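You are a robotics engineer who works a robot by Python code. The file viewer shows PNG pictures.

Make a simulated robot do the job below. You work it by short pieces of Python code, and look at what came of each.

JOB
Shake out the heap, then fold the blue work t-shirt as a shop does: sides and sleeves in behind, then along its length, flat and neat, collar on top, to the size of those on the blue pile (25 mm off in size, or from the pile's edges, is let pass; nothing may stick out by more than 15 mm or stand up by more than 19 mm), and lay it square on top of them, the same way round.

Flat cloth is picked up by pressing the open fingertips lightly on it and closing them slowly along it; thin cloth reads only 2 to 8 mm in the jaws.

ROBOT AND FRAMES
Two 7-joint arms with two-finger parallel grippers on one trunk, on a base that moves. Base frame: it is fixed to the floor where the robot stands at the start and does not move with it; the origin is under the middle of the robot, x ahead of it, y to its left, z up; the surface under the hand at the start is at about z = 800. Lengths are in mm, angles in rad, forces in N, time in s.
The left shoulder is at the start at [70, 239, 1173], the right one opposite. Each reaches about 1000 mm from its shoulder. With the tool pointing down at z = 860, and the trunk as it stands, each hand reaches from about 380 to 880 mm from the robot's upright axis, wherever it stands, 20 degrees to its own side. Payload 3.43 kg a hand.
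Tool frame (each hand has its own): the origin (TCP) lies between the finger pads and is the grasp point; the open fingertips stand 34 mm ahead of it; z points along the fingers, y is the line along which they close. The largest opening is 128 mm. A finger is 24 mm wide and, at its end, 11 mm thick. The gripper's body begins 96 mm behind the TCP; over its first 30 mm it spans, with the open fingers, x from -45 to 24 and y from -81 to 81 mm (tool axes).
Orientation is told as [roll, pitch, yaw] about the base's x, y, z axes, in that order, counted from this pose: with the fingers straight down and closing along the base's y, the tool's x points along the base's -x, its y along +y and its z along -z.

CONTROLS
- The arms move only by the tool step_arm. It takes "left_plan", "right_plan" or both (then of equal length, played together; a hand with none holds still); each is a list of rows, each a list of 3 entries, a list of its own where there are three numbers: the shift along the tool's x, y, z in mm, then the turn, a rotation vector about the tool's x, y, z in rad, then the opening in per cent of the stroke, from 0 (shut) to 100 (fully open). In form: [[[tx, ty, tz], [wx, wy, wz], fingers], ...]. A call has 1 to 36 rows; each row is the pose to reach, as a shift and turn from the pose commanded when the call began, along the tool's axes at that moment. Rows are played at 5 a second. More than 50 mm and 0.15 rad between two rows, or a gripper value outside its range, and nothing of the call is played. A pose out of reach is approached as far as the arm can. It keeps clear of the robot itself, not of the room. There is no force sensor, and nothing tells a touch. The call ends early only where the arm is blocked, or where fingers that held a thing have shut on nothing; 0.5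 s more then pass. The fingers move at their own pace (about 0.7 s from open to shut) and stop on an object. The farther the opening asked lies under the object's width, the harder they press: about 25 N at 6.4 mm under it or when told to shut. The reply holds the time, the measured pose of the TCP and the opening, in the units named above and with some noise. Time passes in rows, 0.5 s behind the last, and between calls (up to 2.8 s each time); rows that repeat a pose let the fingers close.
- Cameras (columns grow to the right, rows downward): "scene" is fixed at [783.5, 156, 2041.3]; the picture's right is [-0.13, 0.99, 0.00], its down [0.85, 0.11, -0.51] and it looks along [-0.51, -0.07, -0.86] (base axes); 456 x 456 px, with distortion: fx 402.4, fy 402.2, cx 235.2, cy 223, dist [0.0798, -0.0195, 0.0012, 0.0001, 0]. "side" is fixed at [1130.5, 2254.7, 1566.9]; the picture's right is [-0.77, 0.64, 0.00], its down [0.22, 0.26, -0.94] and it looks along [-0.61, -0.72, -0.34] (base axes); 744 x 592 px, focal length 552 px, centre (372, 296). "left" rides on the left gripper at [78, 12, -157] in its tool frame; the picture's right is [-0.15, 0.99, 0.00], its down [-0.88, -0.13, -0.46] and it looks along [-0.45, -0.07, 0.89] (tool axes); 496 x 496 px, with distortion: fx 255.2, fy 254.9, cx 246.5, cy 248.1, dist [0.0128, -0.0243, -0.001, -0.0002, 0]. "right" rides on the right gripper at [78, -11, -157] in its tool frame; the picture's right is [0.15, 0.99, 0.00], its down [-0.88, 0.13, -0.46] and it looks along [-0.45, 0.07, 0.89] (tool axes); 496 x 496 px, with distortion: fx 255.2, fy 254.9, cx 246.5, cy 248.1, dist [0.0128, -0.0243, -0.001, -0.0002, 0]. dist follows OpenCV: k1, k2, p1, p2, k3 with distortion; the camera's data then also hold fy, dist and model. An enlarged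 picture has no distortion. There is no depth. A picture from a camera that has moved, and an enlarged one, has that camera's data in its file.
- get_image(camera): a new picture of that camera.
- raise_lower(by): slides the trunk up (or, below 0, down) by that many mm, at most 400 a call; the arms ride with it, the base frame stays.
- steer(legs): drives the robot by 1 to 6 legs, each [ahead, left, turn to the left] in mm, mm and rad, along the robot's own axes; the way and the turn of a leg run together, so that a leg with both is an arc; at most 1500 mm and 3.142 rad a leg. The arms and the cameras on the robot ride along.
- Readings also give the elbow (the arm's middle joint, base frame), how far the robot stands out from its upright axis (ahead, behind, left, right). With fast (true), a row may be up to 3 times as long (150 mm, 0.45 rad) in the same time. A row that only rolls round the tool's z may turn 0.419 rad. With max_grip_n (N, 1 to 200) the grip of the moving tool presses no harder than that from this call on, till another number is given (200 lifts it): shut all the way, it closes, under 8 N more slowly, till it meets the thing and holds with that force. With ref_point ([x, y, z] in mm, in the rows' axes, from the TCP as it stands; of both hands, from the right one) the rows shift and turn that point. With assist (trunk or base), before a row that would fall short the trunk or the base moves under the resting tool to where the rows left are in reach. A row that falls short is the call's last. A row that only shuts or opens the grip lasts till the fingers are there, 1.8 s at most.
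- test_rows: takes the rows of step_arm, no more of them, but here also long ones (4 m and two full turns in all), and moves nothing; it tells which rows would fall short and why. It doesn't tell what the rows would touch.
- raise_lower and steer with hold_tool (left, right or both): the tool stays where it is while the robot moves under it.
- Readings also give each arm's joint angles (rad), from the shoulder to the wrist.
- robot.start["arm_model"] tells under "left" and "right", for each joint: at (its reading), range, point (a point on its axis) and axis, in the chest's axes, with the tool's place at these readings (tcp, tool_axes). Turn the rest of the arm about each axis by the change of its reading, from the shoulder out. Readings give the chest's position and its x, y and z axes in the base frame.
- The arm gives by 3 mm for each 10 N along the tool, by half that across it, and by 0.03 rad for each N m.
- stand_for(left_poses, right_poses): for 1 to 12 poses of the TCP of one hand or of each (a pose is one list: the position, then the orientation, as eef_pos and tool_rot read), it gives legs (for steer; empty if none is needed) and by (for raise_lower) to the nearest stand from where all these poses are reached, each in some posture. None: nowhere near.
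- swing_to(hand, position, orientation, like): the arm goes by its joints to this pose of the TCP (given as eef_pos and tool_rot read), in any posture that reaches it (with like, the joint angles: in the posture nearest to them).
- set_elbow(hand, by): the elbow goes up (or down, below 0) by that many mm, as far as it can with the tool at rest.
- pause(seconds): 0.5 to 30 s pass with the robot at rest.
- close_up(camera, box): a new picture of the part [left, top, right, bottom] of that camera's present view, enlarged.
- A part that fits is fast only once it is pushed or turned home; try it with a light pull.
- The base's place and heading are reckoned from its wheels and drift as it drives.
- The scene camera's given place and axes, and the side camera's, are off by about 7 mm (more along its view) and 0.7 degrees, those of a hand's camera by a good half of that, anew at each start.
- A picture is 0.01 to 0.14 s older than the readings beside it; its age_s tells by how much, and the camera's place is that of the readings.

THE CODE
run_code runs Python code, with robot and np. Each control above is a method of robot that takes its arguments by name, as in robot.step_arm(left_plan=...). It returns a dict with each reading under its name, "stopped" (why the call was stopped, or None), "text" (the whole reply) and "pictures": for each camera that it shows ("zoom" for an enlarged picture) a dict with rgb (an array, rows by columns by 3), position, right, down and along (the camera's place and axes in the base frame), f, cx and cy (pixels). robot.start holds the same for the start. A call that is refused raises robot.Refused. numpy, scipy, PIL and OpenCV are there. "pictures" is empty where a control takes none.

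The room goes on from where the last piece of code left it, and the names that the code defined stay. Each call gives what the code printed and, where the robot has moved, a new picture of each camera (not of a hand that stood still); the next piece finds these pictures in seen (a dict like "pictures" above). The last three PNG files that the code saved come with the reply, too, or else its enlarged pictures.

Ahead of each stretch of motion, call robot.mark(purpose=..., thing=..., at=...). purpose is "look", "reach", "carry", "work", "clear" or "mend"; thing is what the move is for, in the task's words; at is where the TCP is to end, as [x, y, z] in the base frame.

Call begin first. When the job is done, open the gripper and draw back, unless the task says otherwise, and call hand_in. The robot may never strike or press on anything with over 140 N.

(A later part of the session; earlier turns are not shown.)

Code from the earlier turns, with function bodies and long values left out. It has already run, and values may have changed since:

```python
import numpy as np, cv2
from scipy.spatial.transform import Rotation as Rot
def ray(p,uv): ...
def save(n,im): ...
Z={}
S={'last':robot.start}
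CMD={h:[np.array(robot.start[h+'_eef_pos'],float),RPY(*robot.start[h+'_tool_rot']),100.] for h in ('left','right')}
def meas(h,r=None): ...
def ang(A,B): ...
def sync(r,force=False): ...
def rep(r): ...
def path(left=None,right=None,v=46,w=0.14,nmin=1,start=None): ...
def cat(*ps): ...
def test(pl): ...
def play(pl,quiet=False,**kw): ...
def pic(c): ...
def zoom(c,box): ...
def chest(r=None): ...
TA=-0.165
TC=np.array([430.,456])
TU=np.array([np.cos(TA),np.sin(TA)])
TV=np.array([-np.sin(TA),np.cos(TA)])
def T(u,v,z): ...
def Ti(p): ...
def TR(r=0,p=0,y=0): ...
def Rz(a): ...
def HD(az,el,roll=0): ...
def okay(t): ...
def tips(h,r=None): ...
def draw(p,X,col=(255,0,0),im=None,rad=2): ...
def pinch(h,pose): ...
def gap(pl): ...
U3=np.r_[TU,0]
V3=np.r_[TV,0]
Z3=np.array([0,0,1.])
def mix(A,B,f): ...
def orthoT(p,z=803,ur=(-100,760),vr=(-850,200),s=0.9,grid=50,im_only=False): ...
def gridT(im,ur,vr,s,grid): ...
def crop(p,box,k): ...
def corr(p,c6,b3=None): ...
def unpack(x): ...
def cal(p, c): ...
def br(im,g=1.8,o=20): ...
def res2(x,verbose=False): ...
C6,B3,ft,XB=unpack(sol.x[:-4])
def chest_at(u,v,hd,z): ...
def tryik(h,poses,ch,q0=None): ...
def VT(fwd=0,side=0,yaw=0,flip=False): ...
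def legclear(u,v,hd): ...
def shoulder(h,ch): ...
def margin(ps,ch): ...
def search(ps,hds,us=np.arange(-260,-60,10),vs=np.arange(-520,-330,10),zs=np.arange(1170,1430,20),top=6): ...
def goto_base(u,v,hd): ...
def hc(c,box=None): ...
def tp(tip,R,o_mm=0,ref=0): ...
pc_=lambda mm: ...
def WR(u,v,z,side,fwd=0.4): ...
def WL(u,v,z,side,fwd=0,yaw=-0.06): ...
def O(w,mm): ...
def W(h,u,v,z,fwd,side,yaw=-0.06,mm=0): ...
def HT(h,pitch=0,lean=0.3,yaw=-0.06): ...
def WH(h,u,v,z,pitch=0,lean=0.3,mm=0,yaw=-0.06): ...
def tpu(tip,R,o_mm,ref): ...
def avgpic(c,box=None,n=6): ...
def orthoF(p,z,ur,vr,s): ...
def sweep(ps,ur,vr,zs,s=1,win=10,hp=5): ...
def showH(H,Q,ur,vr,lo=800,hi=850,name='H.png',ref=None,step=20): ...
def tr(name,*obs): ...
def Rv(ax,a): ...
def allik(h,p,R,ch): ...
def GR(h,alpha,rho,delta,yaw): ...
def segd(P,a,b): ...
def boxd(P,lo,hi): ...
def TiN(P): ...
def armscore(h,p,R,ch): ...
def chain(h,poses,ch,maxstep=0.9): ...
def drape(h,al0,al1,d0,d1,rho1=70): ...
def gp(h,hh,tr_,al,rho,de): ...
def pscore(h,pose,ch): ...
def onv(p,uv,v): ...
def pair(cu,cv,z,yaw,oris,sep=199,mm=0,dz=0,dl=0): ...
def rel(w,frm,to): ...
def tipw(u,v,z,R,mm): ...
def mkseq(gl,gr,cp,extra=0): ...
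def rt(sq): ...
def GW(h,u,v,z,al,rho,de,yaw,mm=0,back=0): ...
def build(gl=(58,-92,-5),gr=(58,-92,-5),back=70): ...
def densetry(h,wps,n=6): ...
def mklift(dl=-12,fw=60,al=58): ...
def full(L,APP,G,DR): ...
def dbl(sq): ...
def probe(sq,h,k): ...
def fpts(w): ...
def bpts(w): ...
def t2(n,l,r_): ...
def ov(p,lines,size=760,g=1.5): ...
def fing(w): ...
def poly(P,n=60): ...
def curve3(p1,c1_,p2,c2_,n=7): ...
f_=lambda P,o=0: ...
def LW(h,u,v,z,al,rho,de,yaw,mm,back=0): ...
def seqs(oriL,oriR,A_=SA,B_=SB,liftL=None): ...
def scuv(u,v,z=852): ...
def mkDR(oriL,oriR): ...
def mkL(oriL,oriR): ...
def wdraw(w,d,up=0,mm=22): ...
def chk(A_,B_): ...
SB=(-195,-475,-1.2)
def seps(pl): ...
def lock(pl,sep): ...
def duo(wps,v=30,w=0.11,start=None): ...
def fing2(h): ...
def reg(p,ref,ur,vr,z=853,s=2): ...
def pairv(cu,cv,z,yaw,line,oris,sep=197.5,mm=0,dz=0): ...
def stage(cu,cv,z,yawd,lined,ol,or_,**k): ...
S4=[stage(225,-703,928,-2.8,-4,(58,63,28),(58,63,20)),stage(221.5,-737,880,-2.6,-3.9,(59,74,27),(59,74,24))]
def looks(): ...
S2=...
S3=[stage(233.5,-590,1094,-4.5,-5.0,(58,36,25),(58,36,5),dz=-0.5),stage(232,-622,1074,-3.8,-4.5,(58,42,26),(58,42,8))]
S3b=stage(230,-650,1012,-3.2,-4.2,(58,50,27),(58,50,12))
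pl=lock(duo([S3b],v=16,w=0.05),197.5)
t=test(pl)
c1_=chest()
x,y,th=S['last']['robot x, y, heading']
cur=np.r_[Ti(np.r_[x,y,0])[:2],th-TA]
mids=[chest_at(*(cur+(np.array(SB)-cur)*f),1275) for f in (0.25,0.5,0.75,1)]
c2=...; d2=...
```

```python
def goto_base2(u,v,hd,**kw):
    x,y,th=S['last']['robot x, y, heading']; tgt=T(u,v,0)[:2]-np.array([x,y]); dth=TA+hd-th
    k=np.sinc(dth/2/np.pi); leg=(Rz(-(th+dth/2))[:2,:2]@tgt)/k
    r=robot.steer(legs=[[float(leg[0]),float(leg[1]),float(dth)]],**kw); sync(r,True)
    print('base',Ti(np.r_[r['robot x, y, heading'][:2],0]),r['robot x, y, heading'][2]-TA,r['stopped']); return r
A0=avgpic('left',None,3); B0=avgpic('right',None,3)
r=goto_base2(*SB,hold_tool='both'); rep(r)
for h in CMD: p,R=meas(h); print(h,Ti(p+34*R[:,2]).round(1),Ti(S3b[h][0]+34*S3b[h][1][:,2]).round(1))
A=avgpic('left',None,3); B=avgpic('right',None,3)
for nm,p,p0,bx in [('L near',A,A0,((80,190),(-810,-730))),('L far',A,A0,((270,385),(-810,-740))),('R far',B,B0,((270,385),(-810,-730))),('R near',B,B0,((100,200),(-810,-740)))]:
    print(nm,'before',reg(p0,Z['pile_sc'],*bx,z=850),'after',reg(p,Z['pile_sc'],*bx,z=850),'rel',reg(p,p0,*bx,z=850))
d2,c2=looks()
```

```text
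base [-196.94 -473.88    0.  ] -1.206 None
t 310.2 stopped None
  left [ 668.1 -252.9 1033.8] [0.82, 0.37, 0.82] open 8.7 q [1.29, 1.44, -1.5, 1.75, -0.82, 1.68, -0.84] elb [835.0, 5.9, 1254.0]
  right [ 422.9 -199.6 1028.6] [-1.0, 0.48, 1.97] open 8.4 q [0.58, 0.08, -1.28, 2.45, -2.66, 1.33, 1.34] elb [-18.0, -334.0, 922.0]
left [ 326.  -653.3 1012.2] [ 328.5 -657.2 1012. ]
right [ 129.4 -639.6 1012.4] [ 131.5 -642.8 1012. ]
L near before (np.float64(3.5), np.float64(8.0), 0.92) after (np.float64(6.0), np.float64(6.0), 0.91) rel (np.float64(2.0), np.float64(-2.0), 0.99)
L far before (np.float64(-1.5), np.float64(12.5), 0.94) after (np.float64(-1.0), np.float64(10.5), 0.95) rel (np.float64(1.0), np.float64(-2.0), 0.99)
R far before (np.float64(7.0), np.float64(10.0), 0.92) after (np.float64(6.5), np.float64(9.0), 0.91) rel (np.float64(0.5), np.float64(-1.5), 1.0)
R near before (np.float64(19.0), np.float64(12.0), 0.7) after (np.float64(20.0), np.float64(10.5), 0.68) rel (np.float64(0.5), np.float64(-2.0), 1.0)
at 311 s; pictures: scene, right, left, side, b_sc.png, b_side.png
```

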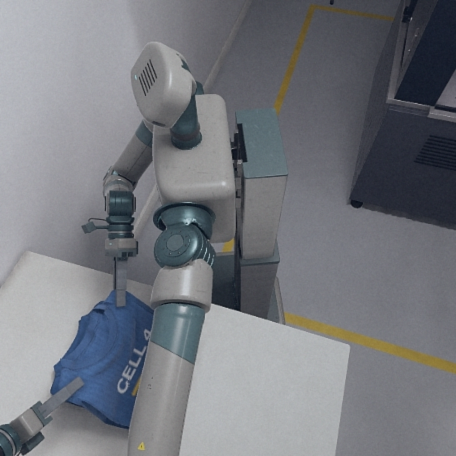

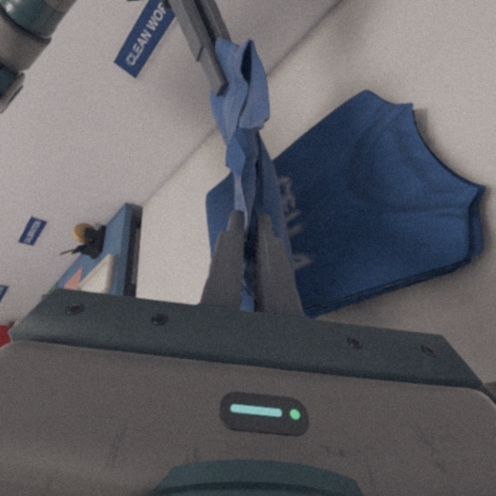

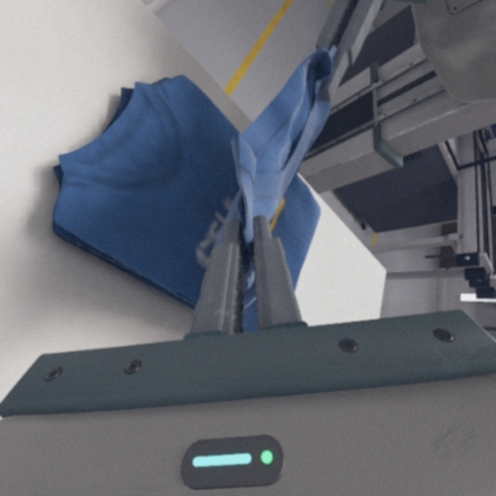

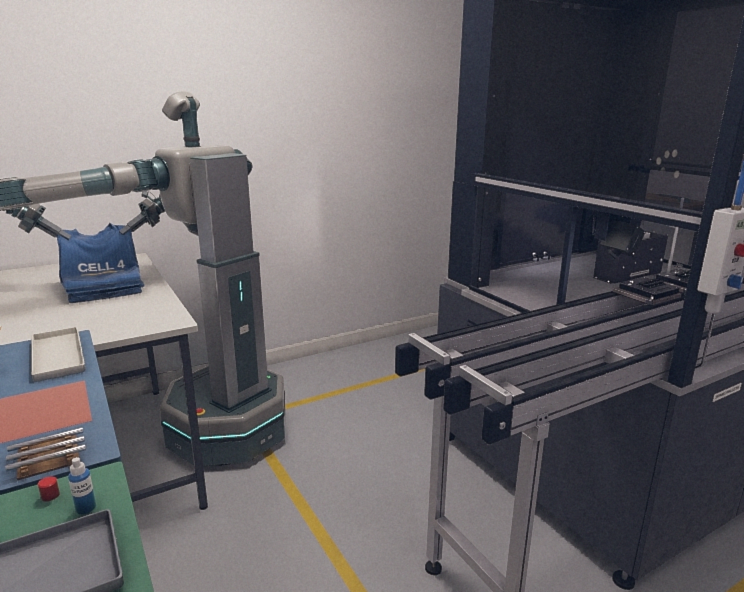

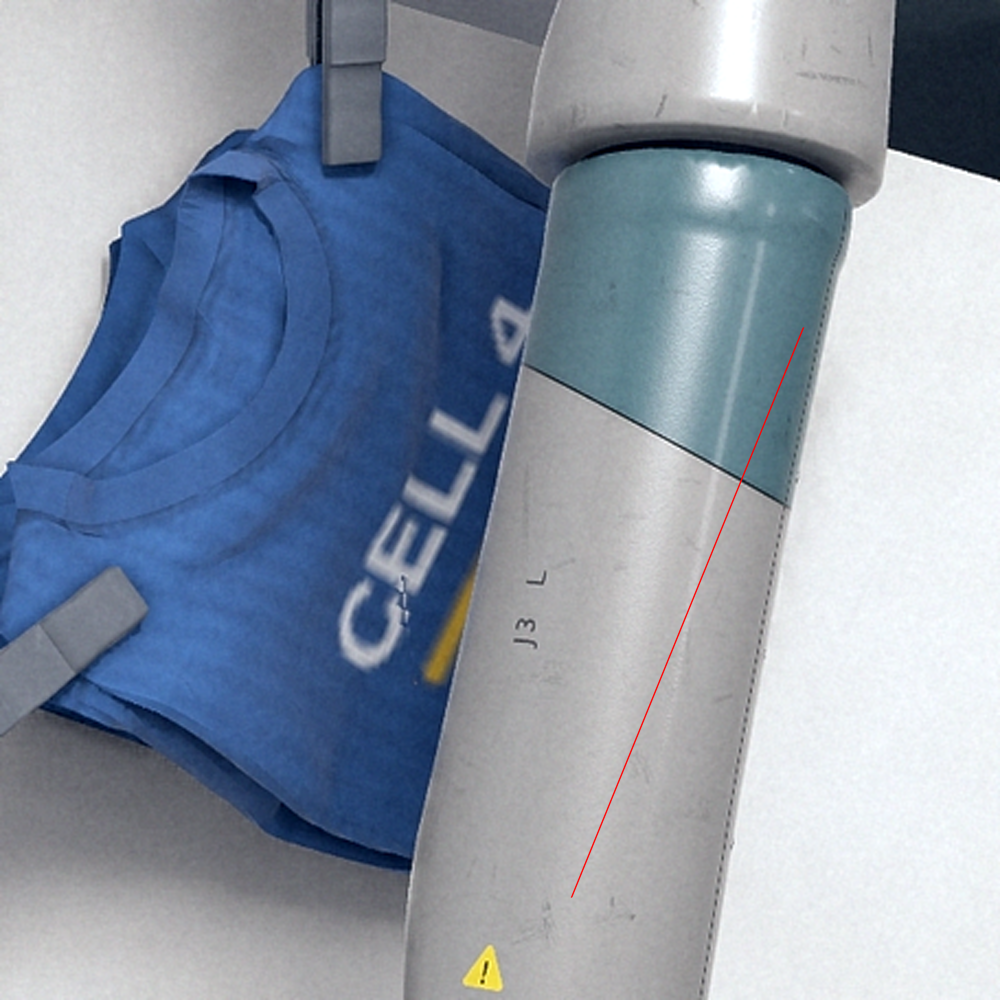

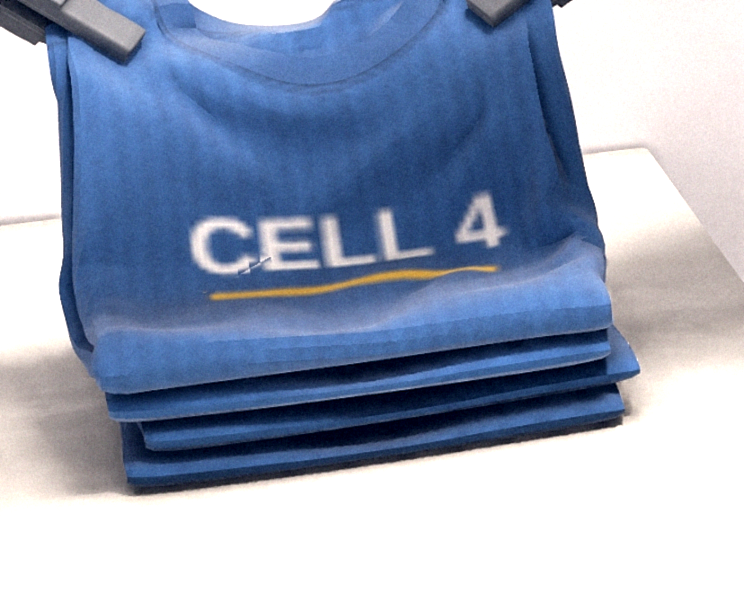

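```python
S4=[stage(227.5,-682,970,-3.0,-4.1,(58,58,27),(58,58,16)),stage(225,-711,928,-2.8,-4,(58,66,26),(58,66,20)),stage(221.5,-738.5,878,-2.6,-3.9,(59,78,22),(59,78,20))]
for h in CMD:
    w=S4[-1][h]; print(h,'tilt',np.degrees(np.arcsin(-w[1][2,2])).round(),'low closed',fpts(O(w,9))[:,2].min().round(1),'open',fpts(O(w,22))[:,2].min().round(1),'body',bpts(w)[:,2].min().round())
print(rt({h:[w[h] for w in S4]+[wdraw(S4[-1][h],65),wdraw(S4[-1][h],70,60)] for h in CMD}))
pl=lock(duo(S4,v=16,w=0.06),197.5); t=test(pl)
if okay(t):
    robot.mark(purpose='carry',thing='blue work t-shirt, folded: onto the blue pile',at=S4[-1]['left'][0].tolist())
    r=play(pl); d2,c2=looks()
    for h in CMD: print(h,(meas(h)[0]-CMD[h][0]).round(1))
    d3=corr(zoom('scene',[35,285,205,455]),C6['scene']); save('o3.png',gridT(np.ascontiguousarray(br(orthoF(d3,868,(40,420),(-850,-400),2.2),1.5)),(40,420),(-850,-400),2.2,50))
```

```text
left tilt 25.0 low closed 863.8 open 857.9 body 859.0
right tilt 23.0 low closed 863.7 open 857.7 body 854.0
every row is in reach
n 13 every row is in reach
t 314.6 stopped None
  left [ 646.9 -352.7  892.2] [1.13, -0.01, 0.86] open 8.7 q [1.13, 0.9, -1.62, 1.06, -0.83, 1.92, -0.78] elb [768.0, -191.0, 1150.0]
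  right [ 400.7 -295.2  891.7] [-1.17, 0.0, 1.87] open 8.4 q [0.5, 0.36, -1.18, 2.03, -2.06, 0.75, 1.07] elb [-139.0, -320.0, 919.0]
left [ 0.3 -0.9 -0.1]
right [-0.5 -0.2  0.3]
at 316 s; pictures: scene, right, left, side, b_sc.png, b_side.png, o3.png
```

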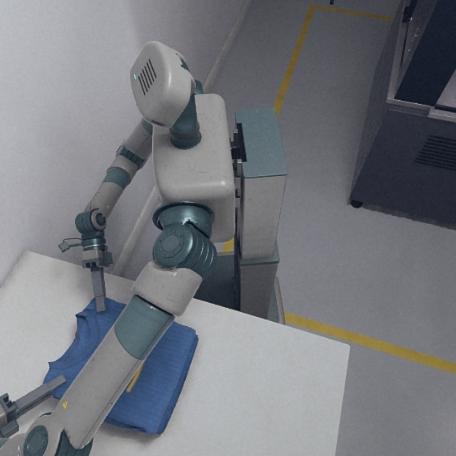

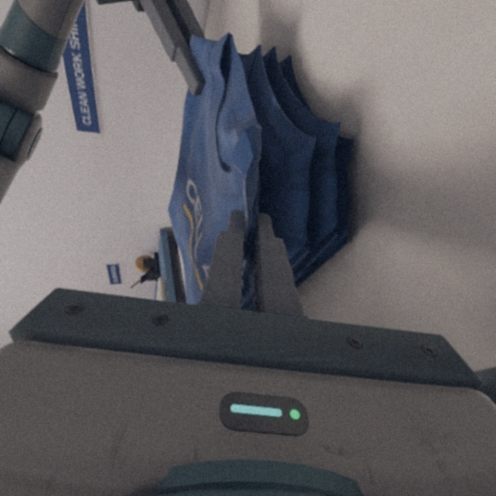

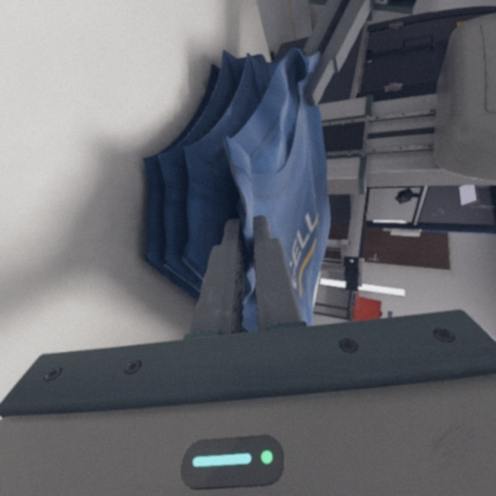

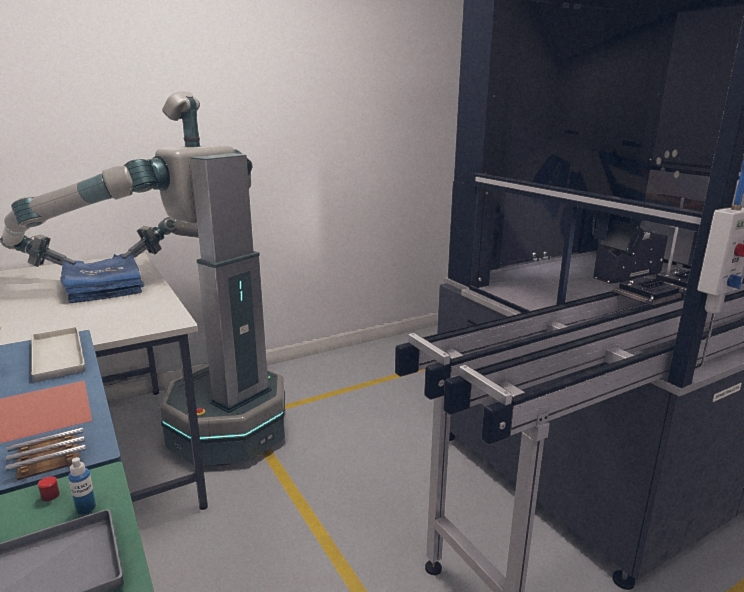

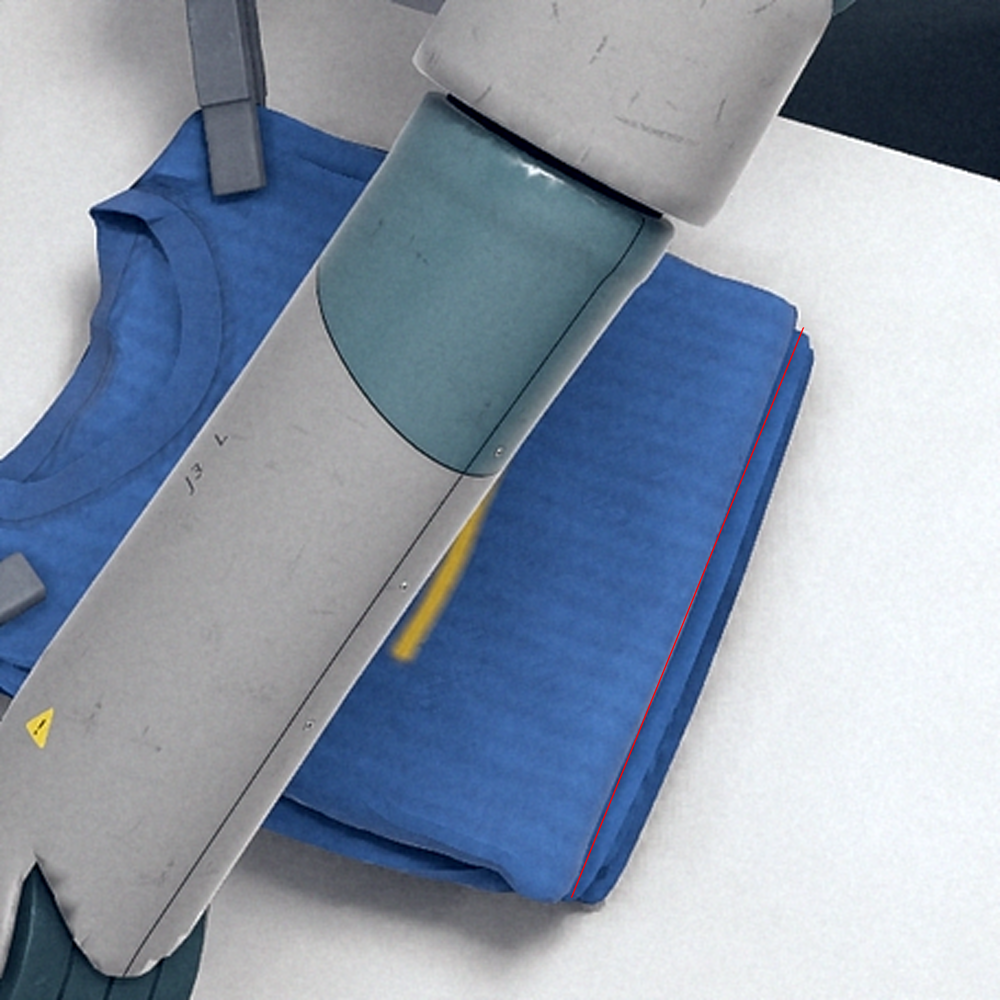

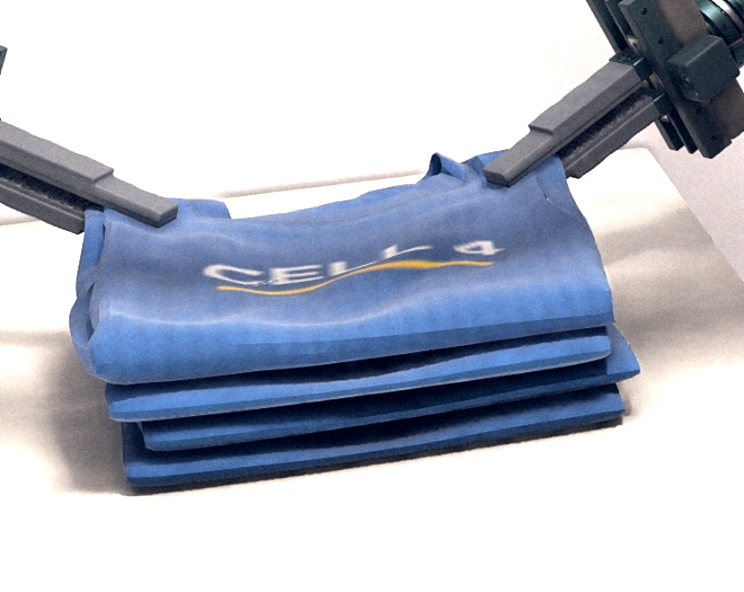

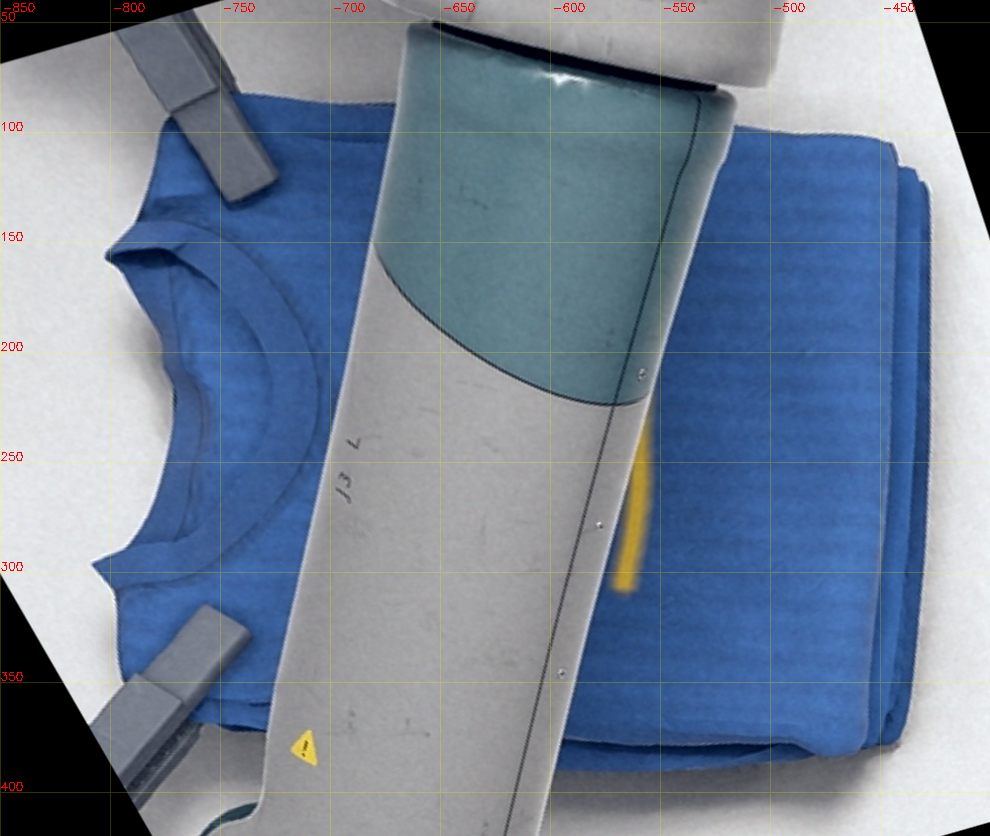

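```python
def opn(w,mm,low):
    x=O(w,mm); return (x[0]+Z3*(low-fpts(x)[:,2].min()),x[1],x[2])
O1={h:opn(S4[-1][h],28,861) for h in CMD}
O2={h:wdraw(O1[h],38,-0.5,28) for h in CMD}; O3={h:wdraw(O1[h],72,0,28) for h in CMD}
p0={h:[(S4[-1][h][0]*0.6+O1[h][0]*0.4,O1[h][1],pc_(16)),(S4[-1][h][0]*0.2+O1[h][0]*0.8,O1[h][1],pc_(23)),O1[h]] for h in CMD}
pl=cat(p0,duo([O2,O3],v=9,start=O1)); t=test(pl)
if okay(t):
    robot.mark(purpose='clear',thing='blue work t-shirt, folded, on the pile',at=O3['left'][0].tolist())
    r=play(pl); d2,c2=looks()
    a=hc('left',[90,0,390,300]); b=hc('right',[100,0,400,300])
    save('b_hands.png',np.hstack([np.rot90(ov(a,[],760,1.8),1),np.rot90(ov(b,[],760,2.2),-1)]))
```

```text
n 12 left hand would fall short: row 11, 12 (row 11: joint 6 at its end (1 is at the shoulder); short by 3.0 mm and 0.0 rad; the last pose is in reach with the trunk moved by -50.0 mm; with assist the robot looks for a place from which the rows are in reach)
at 319 s; pictures: scene, side
```

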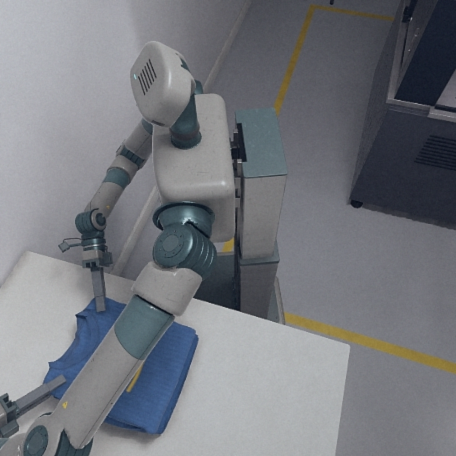

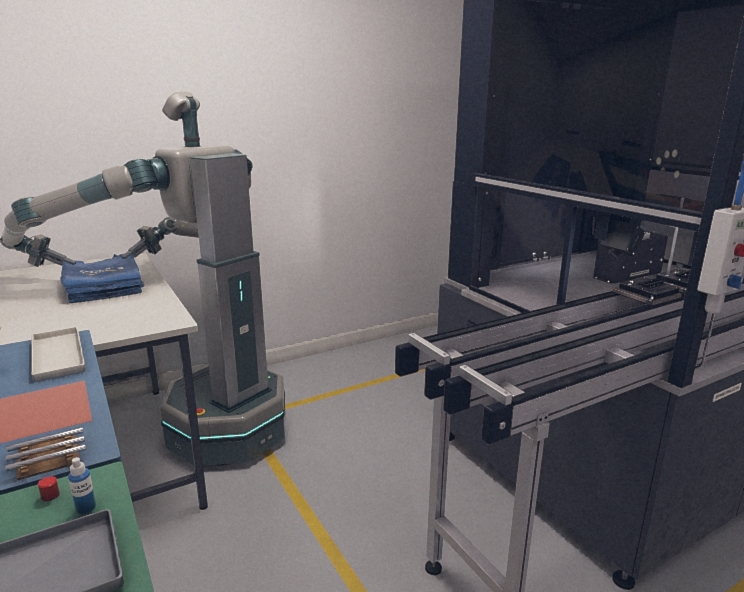

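```python
def steep(w,a):
    z=w[1][:,2]; ax=np.cross(Z3,z); ax/=np.linalg.norm(ax); R=Rot.from_rotvec(ax*a).as_matrix()@w[1]; return (w[0]+34*z-34*R[:,2],R,w[2])
O2={h:wdraw(O1[h],38,-0.5,28) for h in CMD}; O3={h:wdraw(O1[h],74,0,28) for h in CMD}
O2['left']=steep(O2['left'],0.03); O3['left']=steep(O3['left'],0.14)
pl=cat(p0,duo([O2,O3],v=10,start=O1)); t=test(pl); print([fpts(w)[:,2].min().round(1) for w in pl['left']])
if okay(t):
    robot.mark(purpose='clear',thing='blue work t-shirt, folded, on the pile',at=O3['left'][0].tolist())
    r=play(pl); d2,c2=looks()
    a=hc('left',[90,0,390,300]); b=hc('right',[100,0,400,300])
    save('b_hands.png',np.hstack([np.rot90(ov(a,[],760,1.8),1),np.rot90(ov(b,[],760,2.2),-1)]))
```

```text
n 12 every row is in reach
[np.float64(863.0), np.float64(862.1), np.float64(861.0), np.float64(860.9), np.float64(860.8), np.float64(860.8), np.float64(860.8), np.float64(861.0), np.float64(861.3), np.float64(861.8), np.float64(862.4), np.float64(862.7)]
t 322.2 stopped None
  left [ 702.  -399.8  901.9] [1.0, -0.01, 0.86] open 27.9 q [1.21, 0.81, -1.62, 0.79, -0.95, 2.0, -0.92] elb [749.0, -230.0, 1162.0]
  right [ 330.3 -316.5  897. ] [-1.17, 0.0, 1.87] open 28.5 q [0.51, 0.53, -1.15, 2.11, -1.9, 0.72, 0.97] elb [-211.0, -325.0, 945.0]
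at 322 s; pictures: scene, right, left, side, b_sc.png, b_side.png, b_hands.png
```

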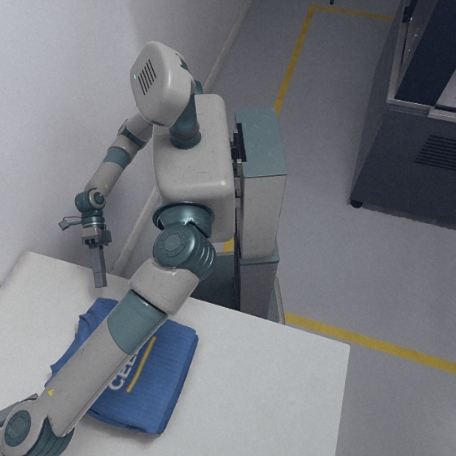

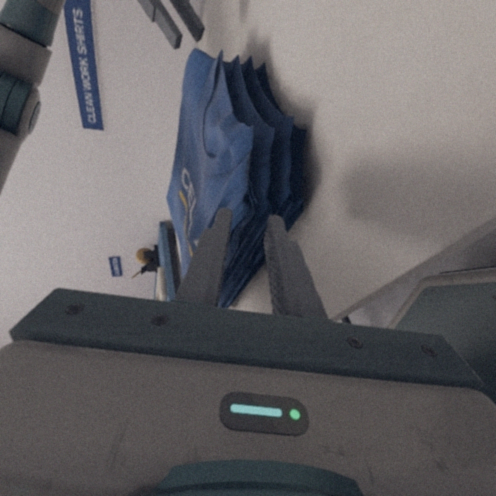

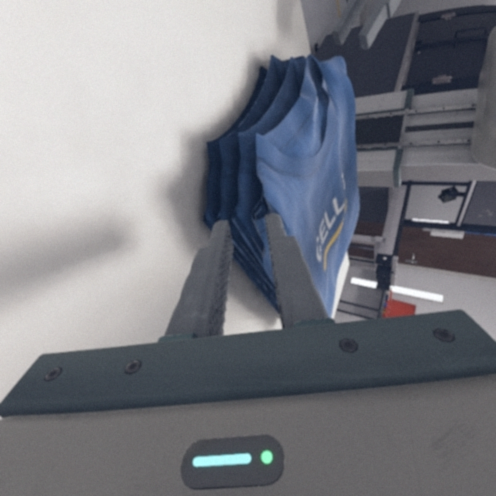

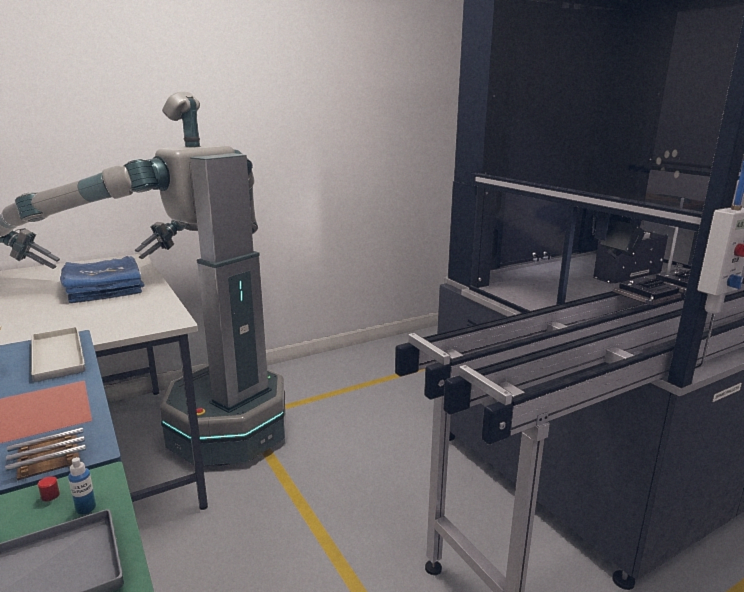

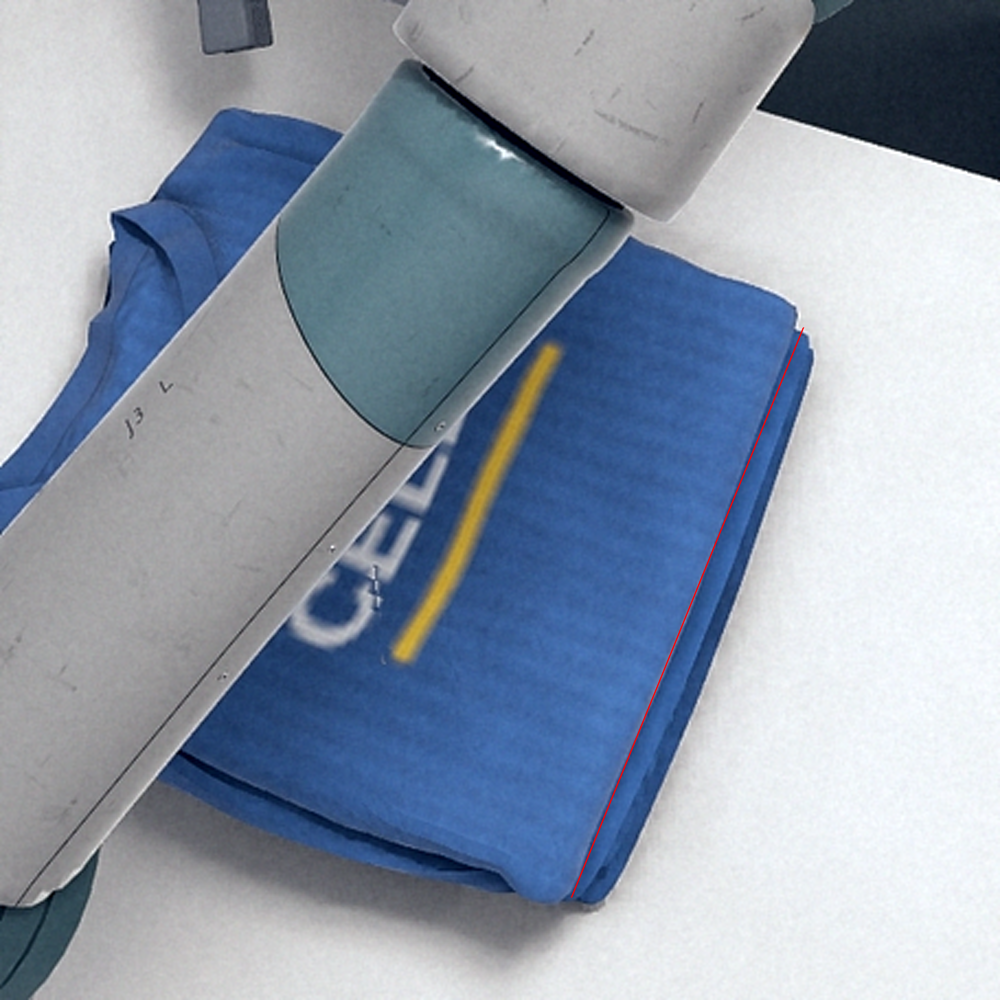

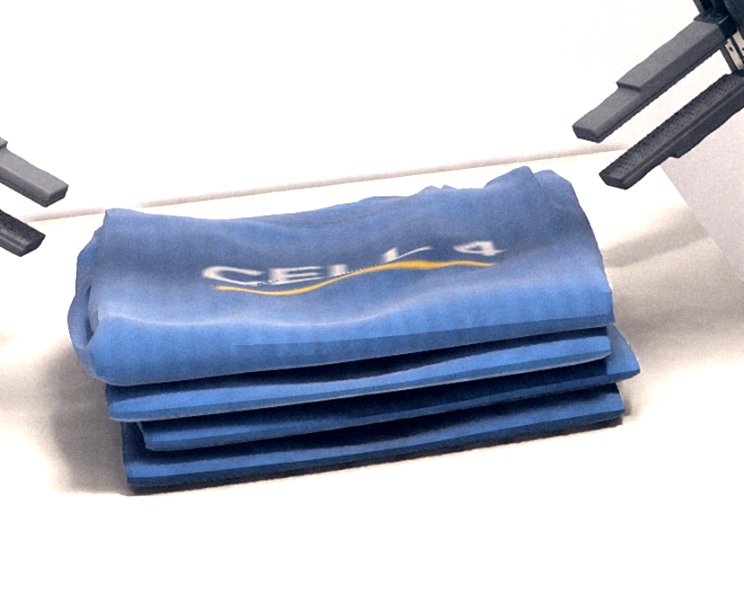

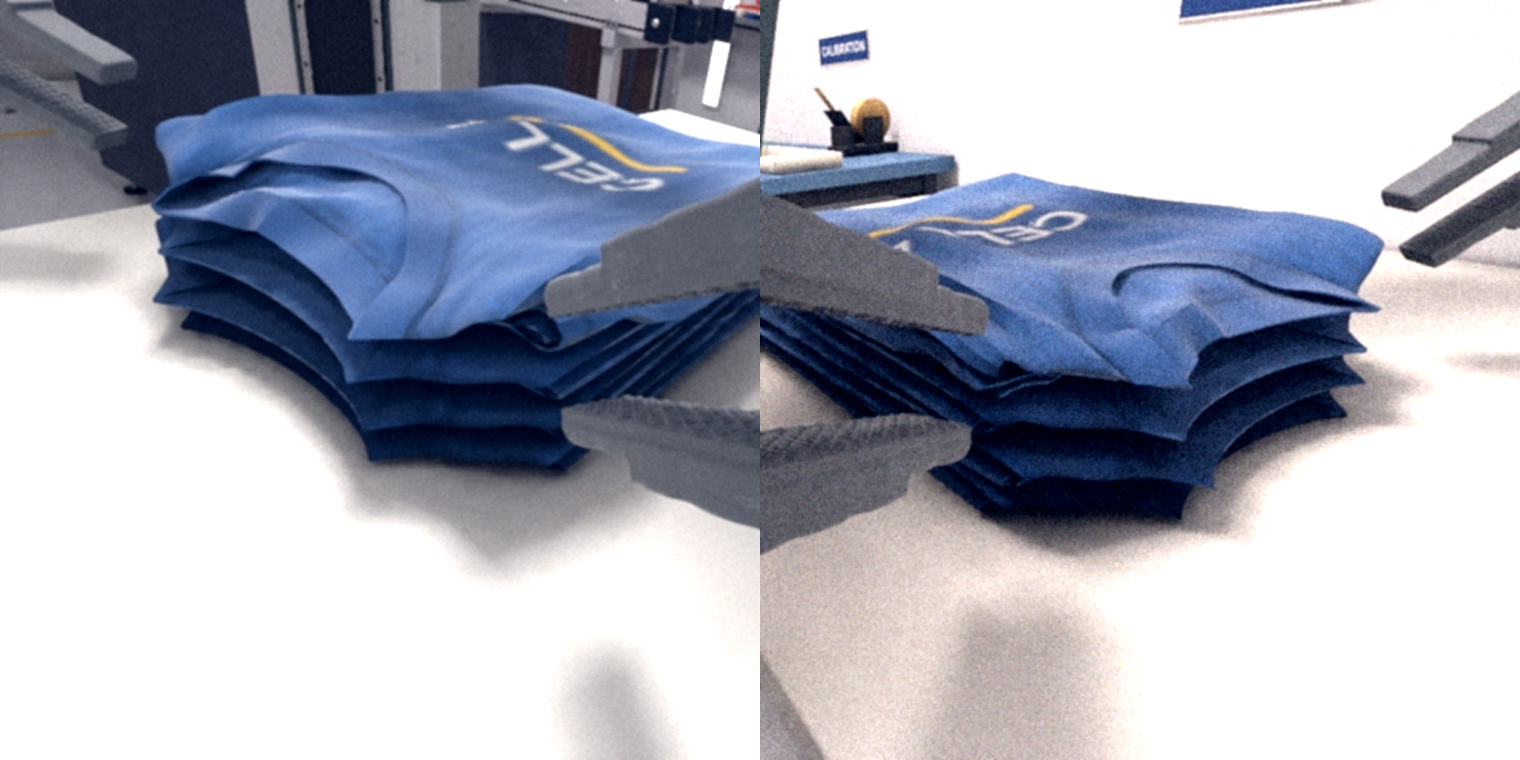

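```python
OFF=np.array([4.,7.,0])
def toscene(p):
    q=dict(p); q['position']=np.array(p['position'])+OFF[0]*U3+OFF[1]*V3; return q
A=toscene(avgpic('left',[200,30,400,330],4)); B=toscene(avgpic('right',[110,30,330,330],4)); C=avgpic('scene',[40,285,210,455],4); Dd=avgpic('side',[50,240,155,310],4)
def yellow(p):
    x=p['rgb']; m=(x[...,0]-x[...,2]>12)&(x[...,1]-x[...,2]>5)&(x[...,0]-x[...,2]>0.25*x[...,0]); return m
m=yellow(Dd); cols=np.where(m.sum(0)>1)[0]; side_c=np.array([(j,np.where(m[:,j])[0].mean()) for j in cols[::6]])
m=yellow(C); rows_=np.where(m.sum(1)>1)[0]; sc_c=np.array([(np.where(m[i])[0].mean(),i) for i in rows_[::3]])
print(curve3(Dd,side_c,C,sc_c,12))
save('b_hands.png',np.vstack([cv2.resize(np.rot90(br(A['rgb'],1.9),1),(1100,1100),interpolation=cv2.INTER_CUBIC)[200:800],cv2.resize(np.rot90(br(B['rgb'],2.3),-1),(1100,1100),interpolation=cv2.INTER_CUBIC)[250:850]]))
save('b_side.png',cv2.resize(br(Dd['rgb'],1.9),None,fx=1.6,fy=1.6,interpolation=cv2.INTER_CUBIC))
```

```text
[[ 306.  -589.   872.     0.1]
 [ 295.  -562.   876.     0.1]
 [ 282.  -560.   873.     0.7]
 [ 269.  -559.   872.     0.9]
 [ 256.  -558.   874.     0.9]
 [ 242.  -557.   876.     0.9]
 [ 229.  -556.   879.     0.9]
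 [ 215.  -554.   880.     1.1]
 [ 202.  -553.   880.     0.6]
 [ 188.  -553.   877.     0.5]
 [ 174.  -553.   876.     1. ]
 [ 161.  -552.   873.     0.6]]
at 322 s; pictures: b_hands.png, b_side.png
```

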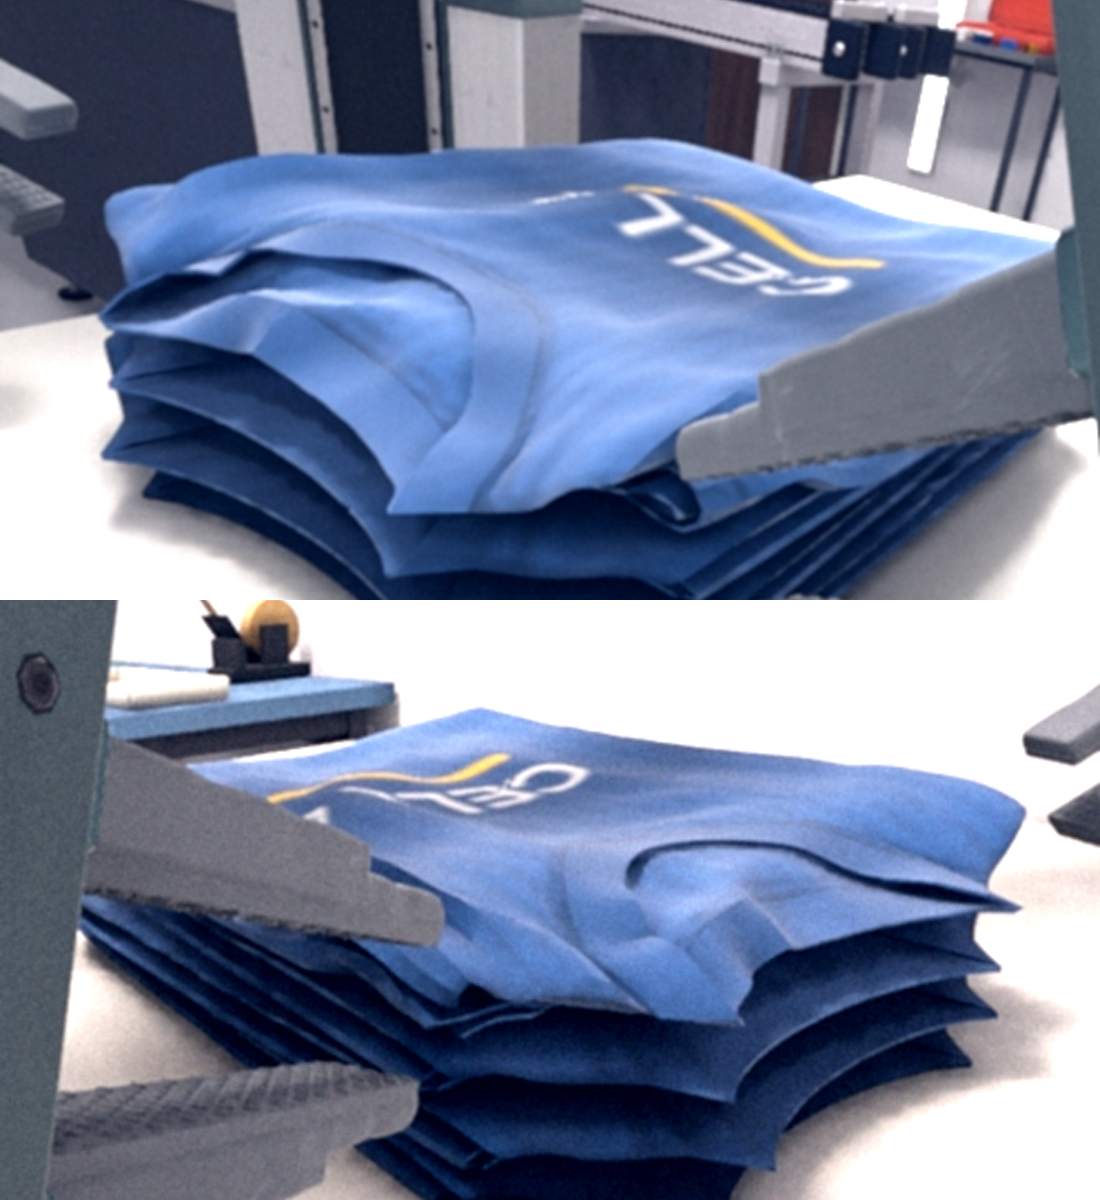

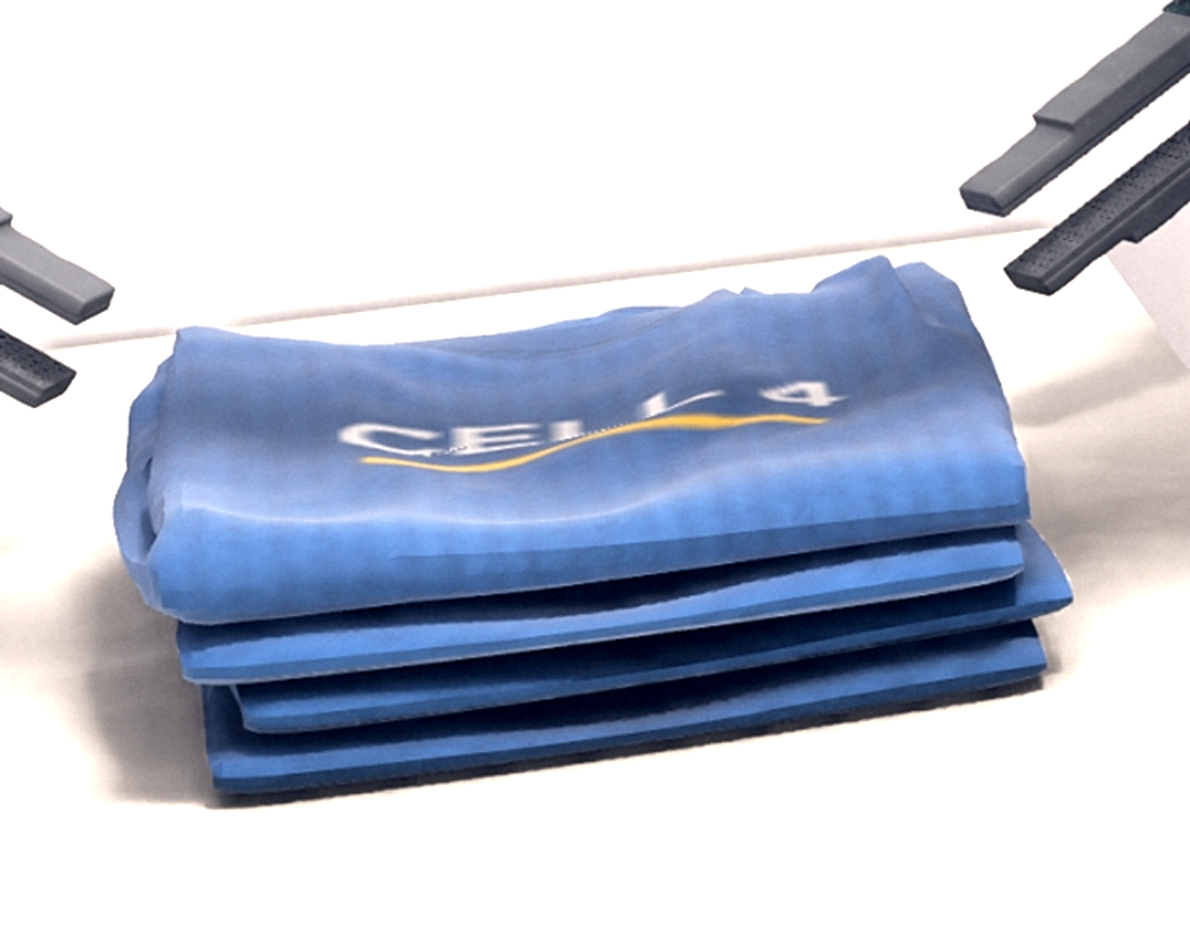

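```python
def unrotL(P):
    P=np.array(P,float); x=P[:,0]*496/1100; y=(P[:,1]+200)*496/1100; return np.c_[495-y,x]
def unrotR(P):
    P=np.array(P,float); x=P[:,0]*496/1100; y=(P[:,1]-600+250)*496/1100; return np.c_[y,495-x]
silL=unrotL([(106,205),(120,188),(170,183),(210,165),(280,153),(400,154),(500,147),(580,146),(650,138),(700,146),(760,166),(815,186),(900,210),(1000,233),(1058,240)])
silR=unrotR([(190,764),(300,757),(350,747),(420,722),(480,708),(600,735),(700,753),(800,763),(900,766),(970,780),(1022,804)])
silS=np.array([(128,410),(160,362),(180,328),(260,336),(400,344),(500,332),(620,308),(690,303),(725,289),(800,290),(840,272),(883,256),(925,264),(960,285),(1000,380)])/1.6
def bound(p,sil,U_,V_):
    r=ray(p,poly(sil,200)); o=p['position']; az=np.unwrap(np.arctan2(r[:,1],r[:,0])); sl=r[:,2]/np.hypot(r[:,0],r[:,1]); k=az.argsort()
    XY=TC+U_[...,None]*TU+V_[...,None]*TV-o[:2]; a_=np.arctan2(XY[...,1],XY[...,0]); a_=az.mean()+(a_-az.mean()+np.pi)%(2*np.pi)-np.pi
    return o[2]+np.interp(a_,az[k],sl[k],left=9,right=9)*np.linalg.norm(XY,axis=-1)
us=np.arange(95,385,20.); vs=np.arange(-790,-440,20.); U_,V_=np.meshgrid(us,vs,indexing='ij')
bs=[bound(A,silL,U_,V_),bound(B,silR,U_,V_),bound(Dd,silS,U_,V_)]
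print('   v',' '.join('%4d'%v for v in vs))
for i,u in enumerate(us): print('%4d'%u,' '.join('%4d'%min(999,z) for z in np.min(bs,0)[i]))
def t3(n,**k):
    obs=[]
    if 'l' in k: obs.append((A,unrotL([k['l']])[0]))
    if 'r' in k: obs.append((B,unrotR([k['r']])[0]))
    if 's' in k: obs.append((Dd,np.array(k['s'])/1.6))
    tr(n,*obs)
t3('neck far',l=(388,512),r=(1021,909)); t3('neck near',l=(103,317),r=(743,1022)); t3('pile neck far',l=(388,575),r=(1000,969)); t3('pile neck near',l=(108,387),r=(735,1099))
t3('back collar peak',l=(262,290),r=(750,897)); t3('bar far end',l=(880,264),r=(503,757),s=(363,460)); t3('collar front',l=(470,330),r=(628,875))
t3('far sh',r=(1022,805),s=(180,328)); t3('near sh',l=(106,205),s=(925,264)); t3('far fold top',r=(480,708),s=(170,505))
```

```text
v -790 -770 -750 -730 -710 -690 -670 -650 -630 -610 -590 -570 -550 -530 -510 -490 -470 -450
  95  867  871  875  880  883  887  890  889  888  888  887  883  886  885  884  884  884  884
 115  866  872  878  883  889  895  895  894  893  893  893  892  890  890  890  890  889  886
 135  860  866  872  878  884  889  895  899  898  898  897  896  895  896  896  894  891  887
 155  863  868  873  878  883  888  893  898  903  903  902  901  901  899  896  896  891  886
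 175  861  867  872  878  884  889  895  901  906  907  907  903  900  897  894  892  889  886
 195  862  867  872  877  883  888  893  898  903  908  909  904  899  896  893  890  887  884
 215  861  867  872  877  883  888  893  899  904  909  912  906  900  895  891  888  885  883
 235  860  865  871  876  881  887  892  897  903  908  913  909  902  896  892  887  884  881
 255  859  865  870  875  880  886  891  896  901  907  912  911  905  899  893  888  883  879
 275  860  865  870  875  881  886  891  896  902  907  912  911  906  902  896  890  884  880
 295  863  868  873  878  883  888  893  898  904  906  907  909  906  902  897  893  886  880
 315  867  873  878  883  888  893  897  898  899  901  902  904  906  903  898  894  889  883
 335  872  877  882  887  892  894  893  894  895  896  897  899  901  903  899  895  892  886
 355  877  882  887  893  891  890  890  889  890  891  892  894  896  897  899  898  893  889
 375  851  856  862  867  873  878  884  886  885  887  888  889  890  892  894  896  894  890
neck far [ 301. -802.  862.] [[1.2, 0.8], [0.9, -0.7]]
neck near [ 154. -792.  864.] [[-0.7, -0.5], [-0.9, 0.6]]
pile neck far [ 298. -802.  841.] [[1.2, 0.8], [0.9, -0.8]]
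pile neck near [ 153. -795.  841.] [[0.6, 0.5], [0.8, -0.6]]
back collar peak [ 198. -765.  881.] [[0.1, 0.0], [0.1, -0.0]]
bar far end [ 310. -560.  883.] [[-2.1, 0.2], [1.1, 1.5], [-2.2, -5.3]]
collar front [ 224. -706.  866.] [[4.5, 1.5], [4.3, -1.5]]
far sh [ 355. -777.  883.] [[1.9, 1.2], [-1.5, -2.6]]
near sh [  91. -754.  876.] [[-3.1, 2.0], [0.6, -4.0]]
far fold top [ 373. -482.  897.] [[0.6, 0.4], [-1.3, -1.5]]
at 322 s; pictures: none, as the robot has not moved
```

```python
def PT(u,v,z,mm=50,yaw=-0.058,lean=0.0):
    "left tool down, jaws along the fold (u), camera toward the collar"
    R=HT('left',0,lean,yaw); return (T(u,v,z)-34*R[:,2],R,pc_(mm))
SC=(-285,-255,-1.2); c1_=chest(); cC=chest_at(*SC,1275); x,y,th=S['last']['robot x, y, heading']; cur=np.r_[Ti(np.r_[x,y,0])[:2],th-TA]; cN=chest_at(*cur,1275)
up=rel(PT(325,-490,965),cC,cN); tp0=Ti(CMD['left'][0]+34*CMD['left'][1][:,2]); print(tp0.round(),Ti(up[0]).round(),ang(up[1],CMD['left'][1]))
mid=tipw(tp0[0]+8,tp0[1]+5,935,mix(CMD['left'][1],up[1],0.3),34)
pl=path(left=[mid,up],v=40,w=0.13)
print([round(boxd(np.vstack([fpts(w),bpts(w)]),[90,-810,800],[385,-440,897]).min()) for w in pl['left']])
print([round(legclear(*(cur+(np.array(SC)-cur)*f))) for f in (0,0.25,0.5,0.75,1)])
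print(rt({'left':[mid,up]+[rel(PT(u,-480,z),cC,cN) for u in (331,238,146) for z in (915,865,915)]}))
t=test(pl)
if okay(t):
    robot.mark(purpose='reach',thing='blue work t-shirt: its fold edge',at=PT(325,-490,965)[0].tolist())
    r=play(pl,quiet=True)
    if not r['stopped']: r=goto_base2(*SC); rep(r)
    d3=corr(zoom('scene',[35,285,205,455]),C6['scene']); save('o3.png',gridT(np.ascontiguousarray(br(orthoF(d3,870,(40,420),(-850,-400),2.2),1.5)),(40,420),(-850,-400),2.2,50))
```

```text
[ 383. -784.  884.] [ 412. -712.  999.] 1.093896915100661
[1, 11, 27, 38, 48, 58, 67, 69, 69, 68]
[162, 121, 79, 66, 66]
every row is in reach
n 10 every row is in reach
base [-286.27 -250.32    0.  ] -1.205 None
t 327.0 stopped None
  left [668.9 -79.4 999.3] [0.0, 0.0, 1.34] open 48.7 q [1.52, 1.44, -1.62, 2.1, -1.63, 1.48, 0.23] elb [785.0, 238.0, 1269.0]
  right [279.2 -82.3 898. ] [-1.17, 0.01, 1.87] open 28.5 q [0.51, 0.53, -1.15, 2.11, -1.9, 0.72, 0.97] elb [-261.0, -94.0, 946.0]
at 327 s; pictures: scene, right, left, side, o3.png
```

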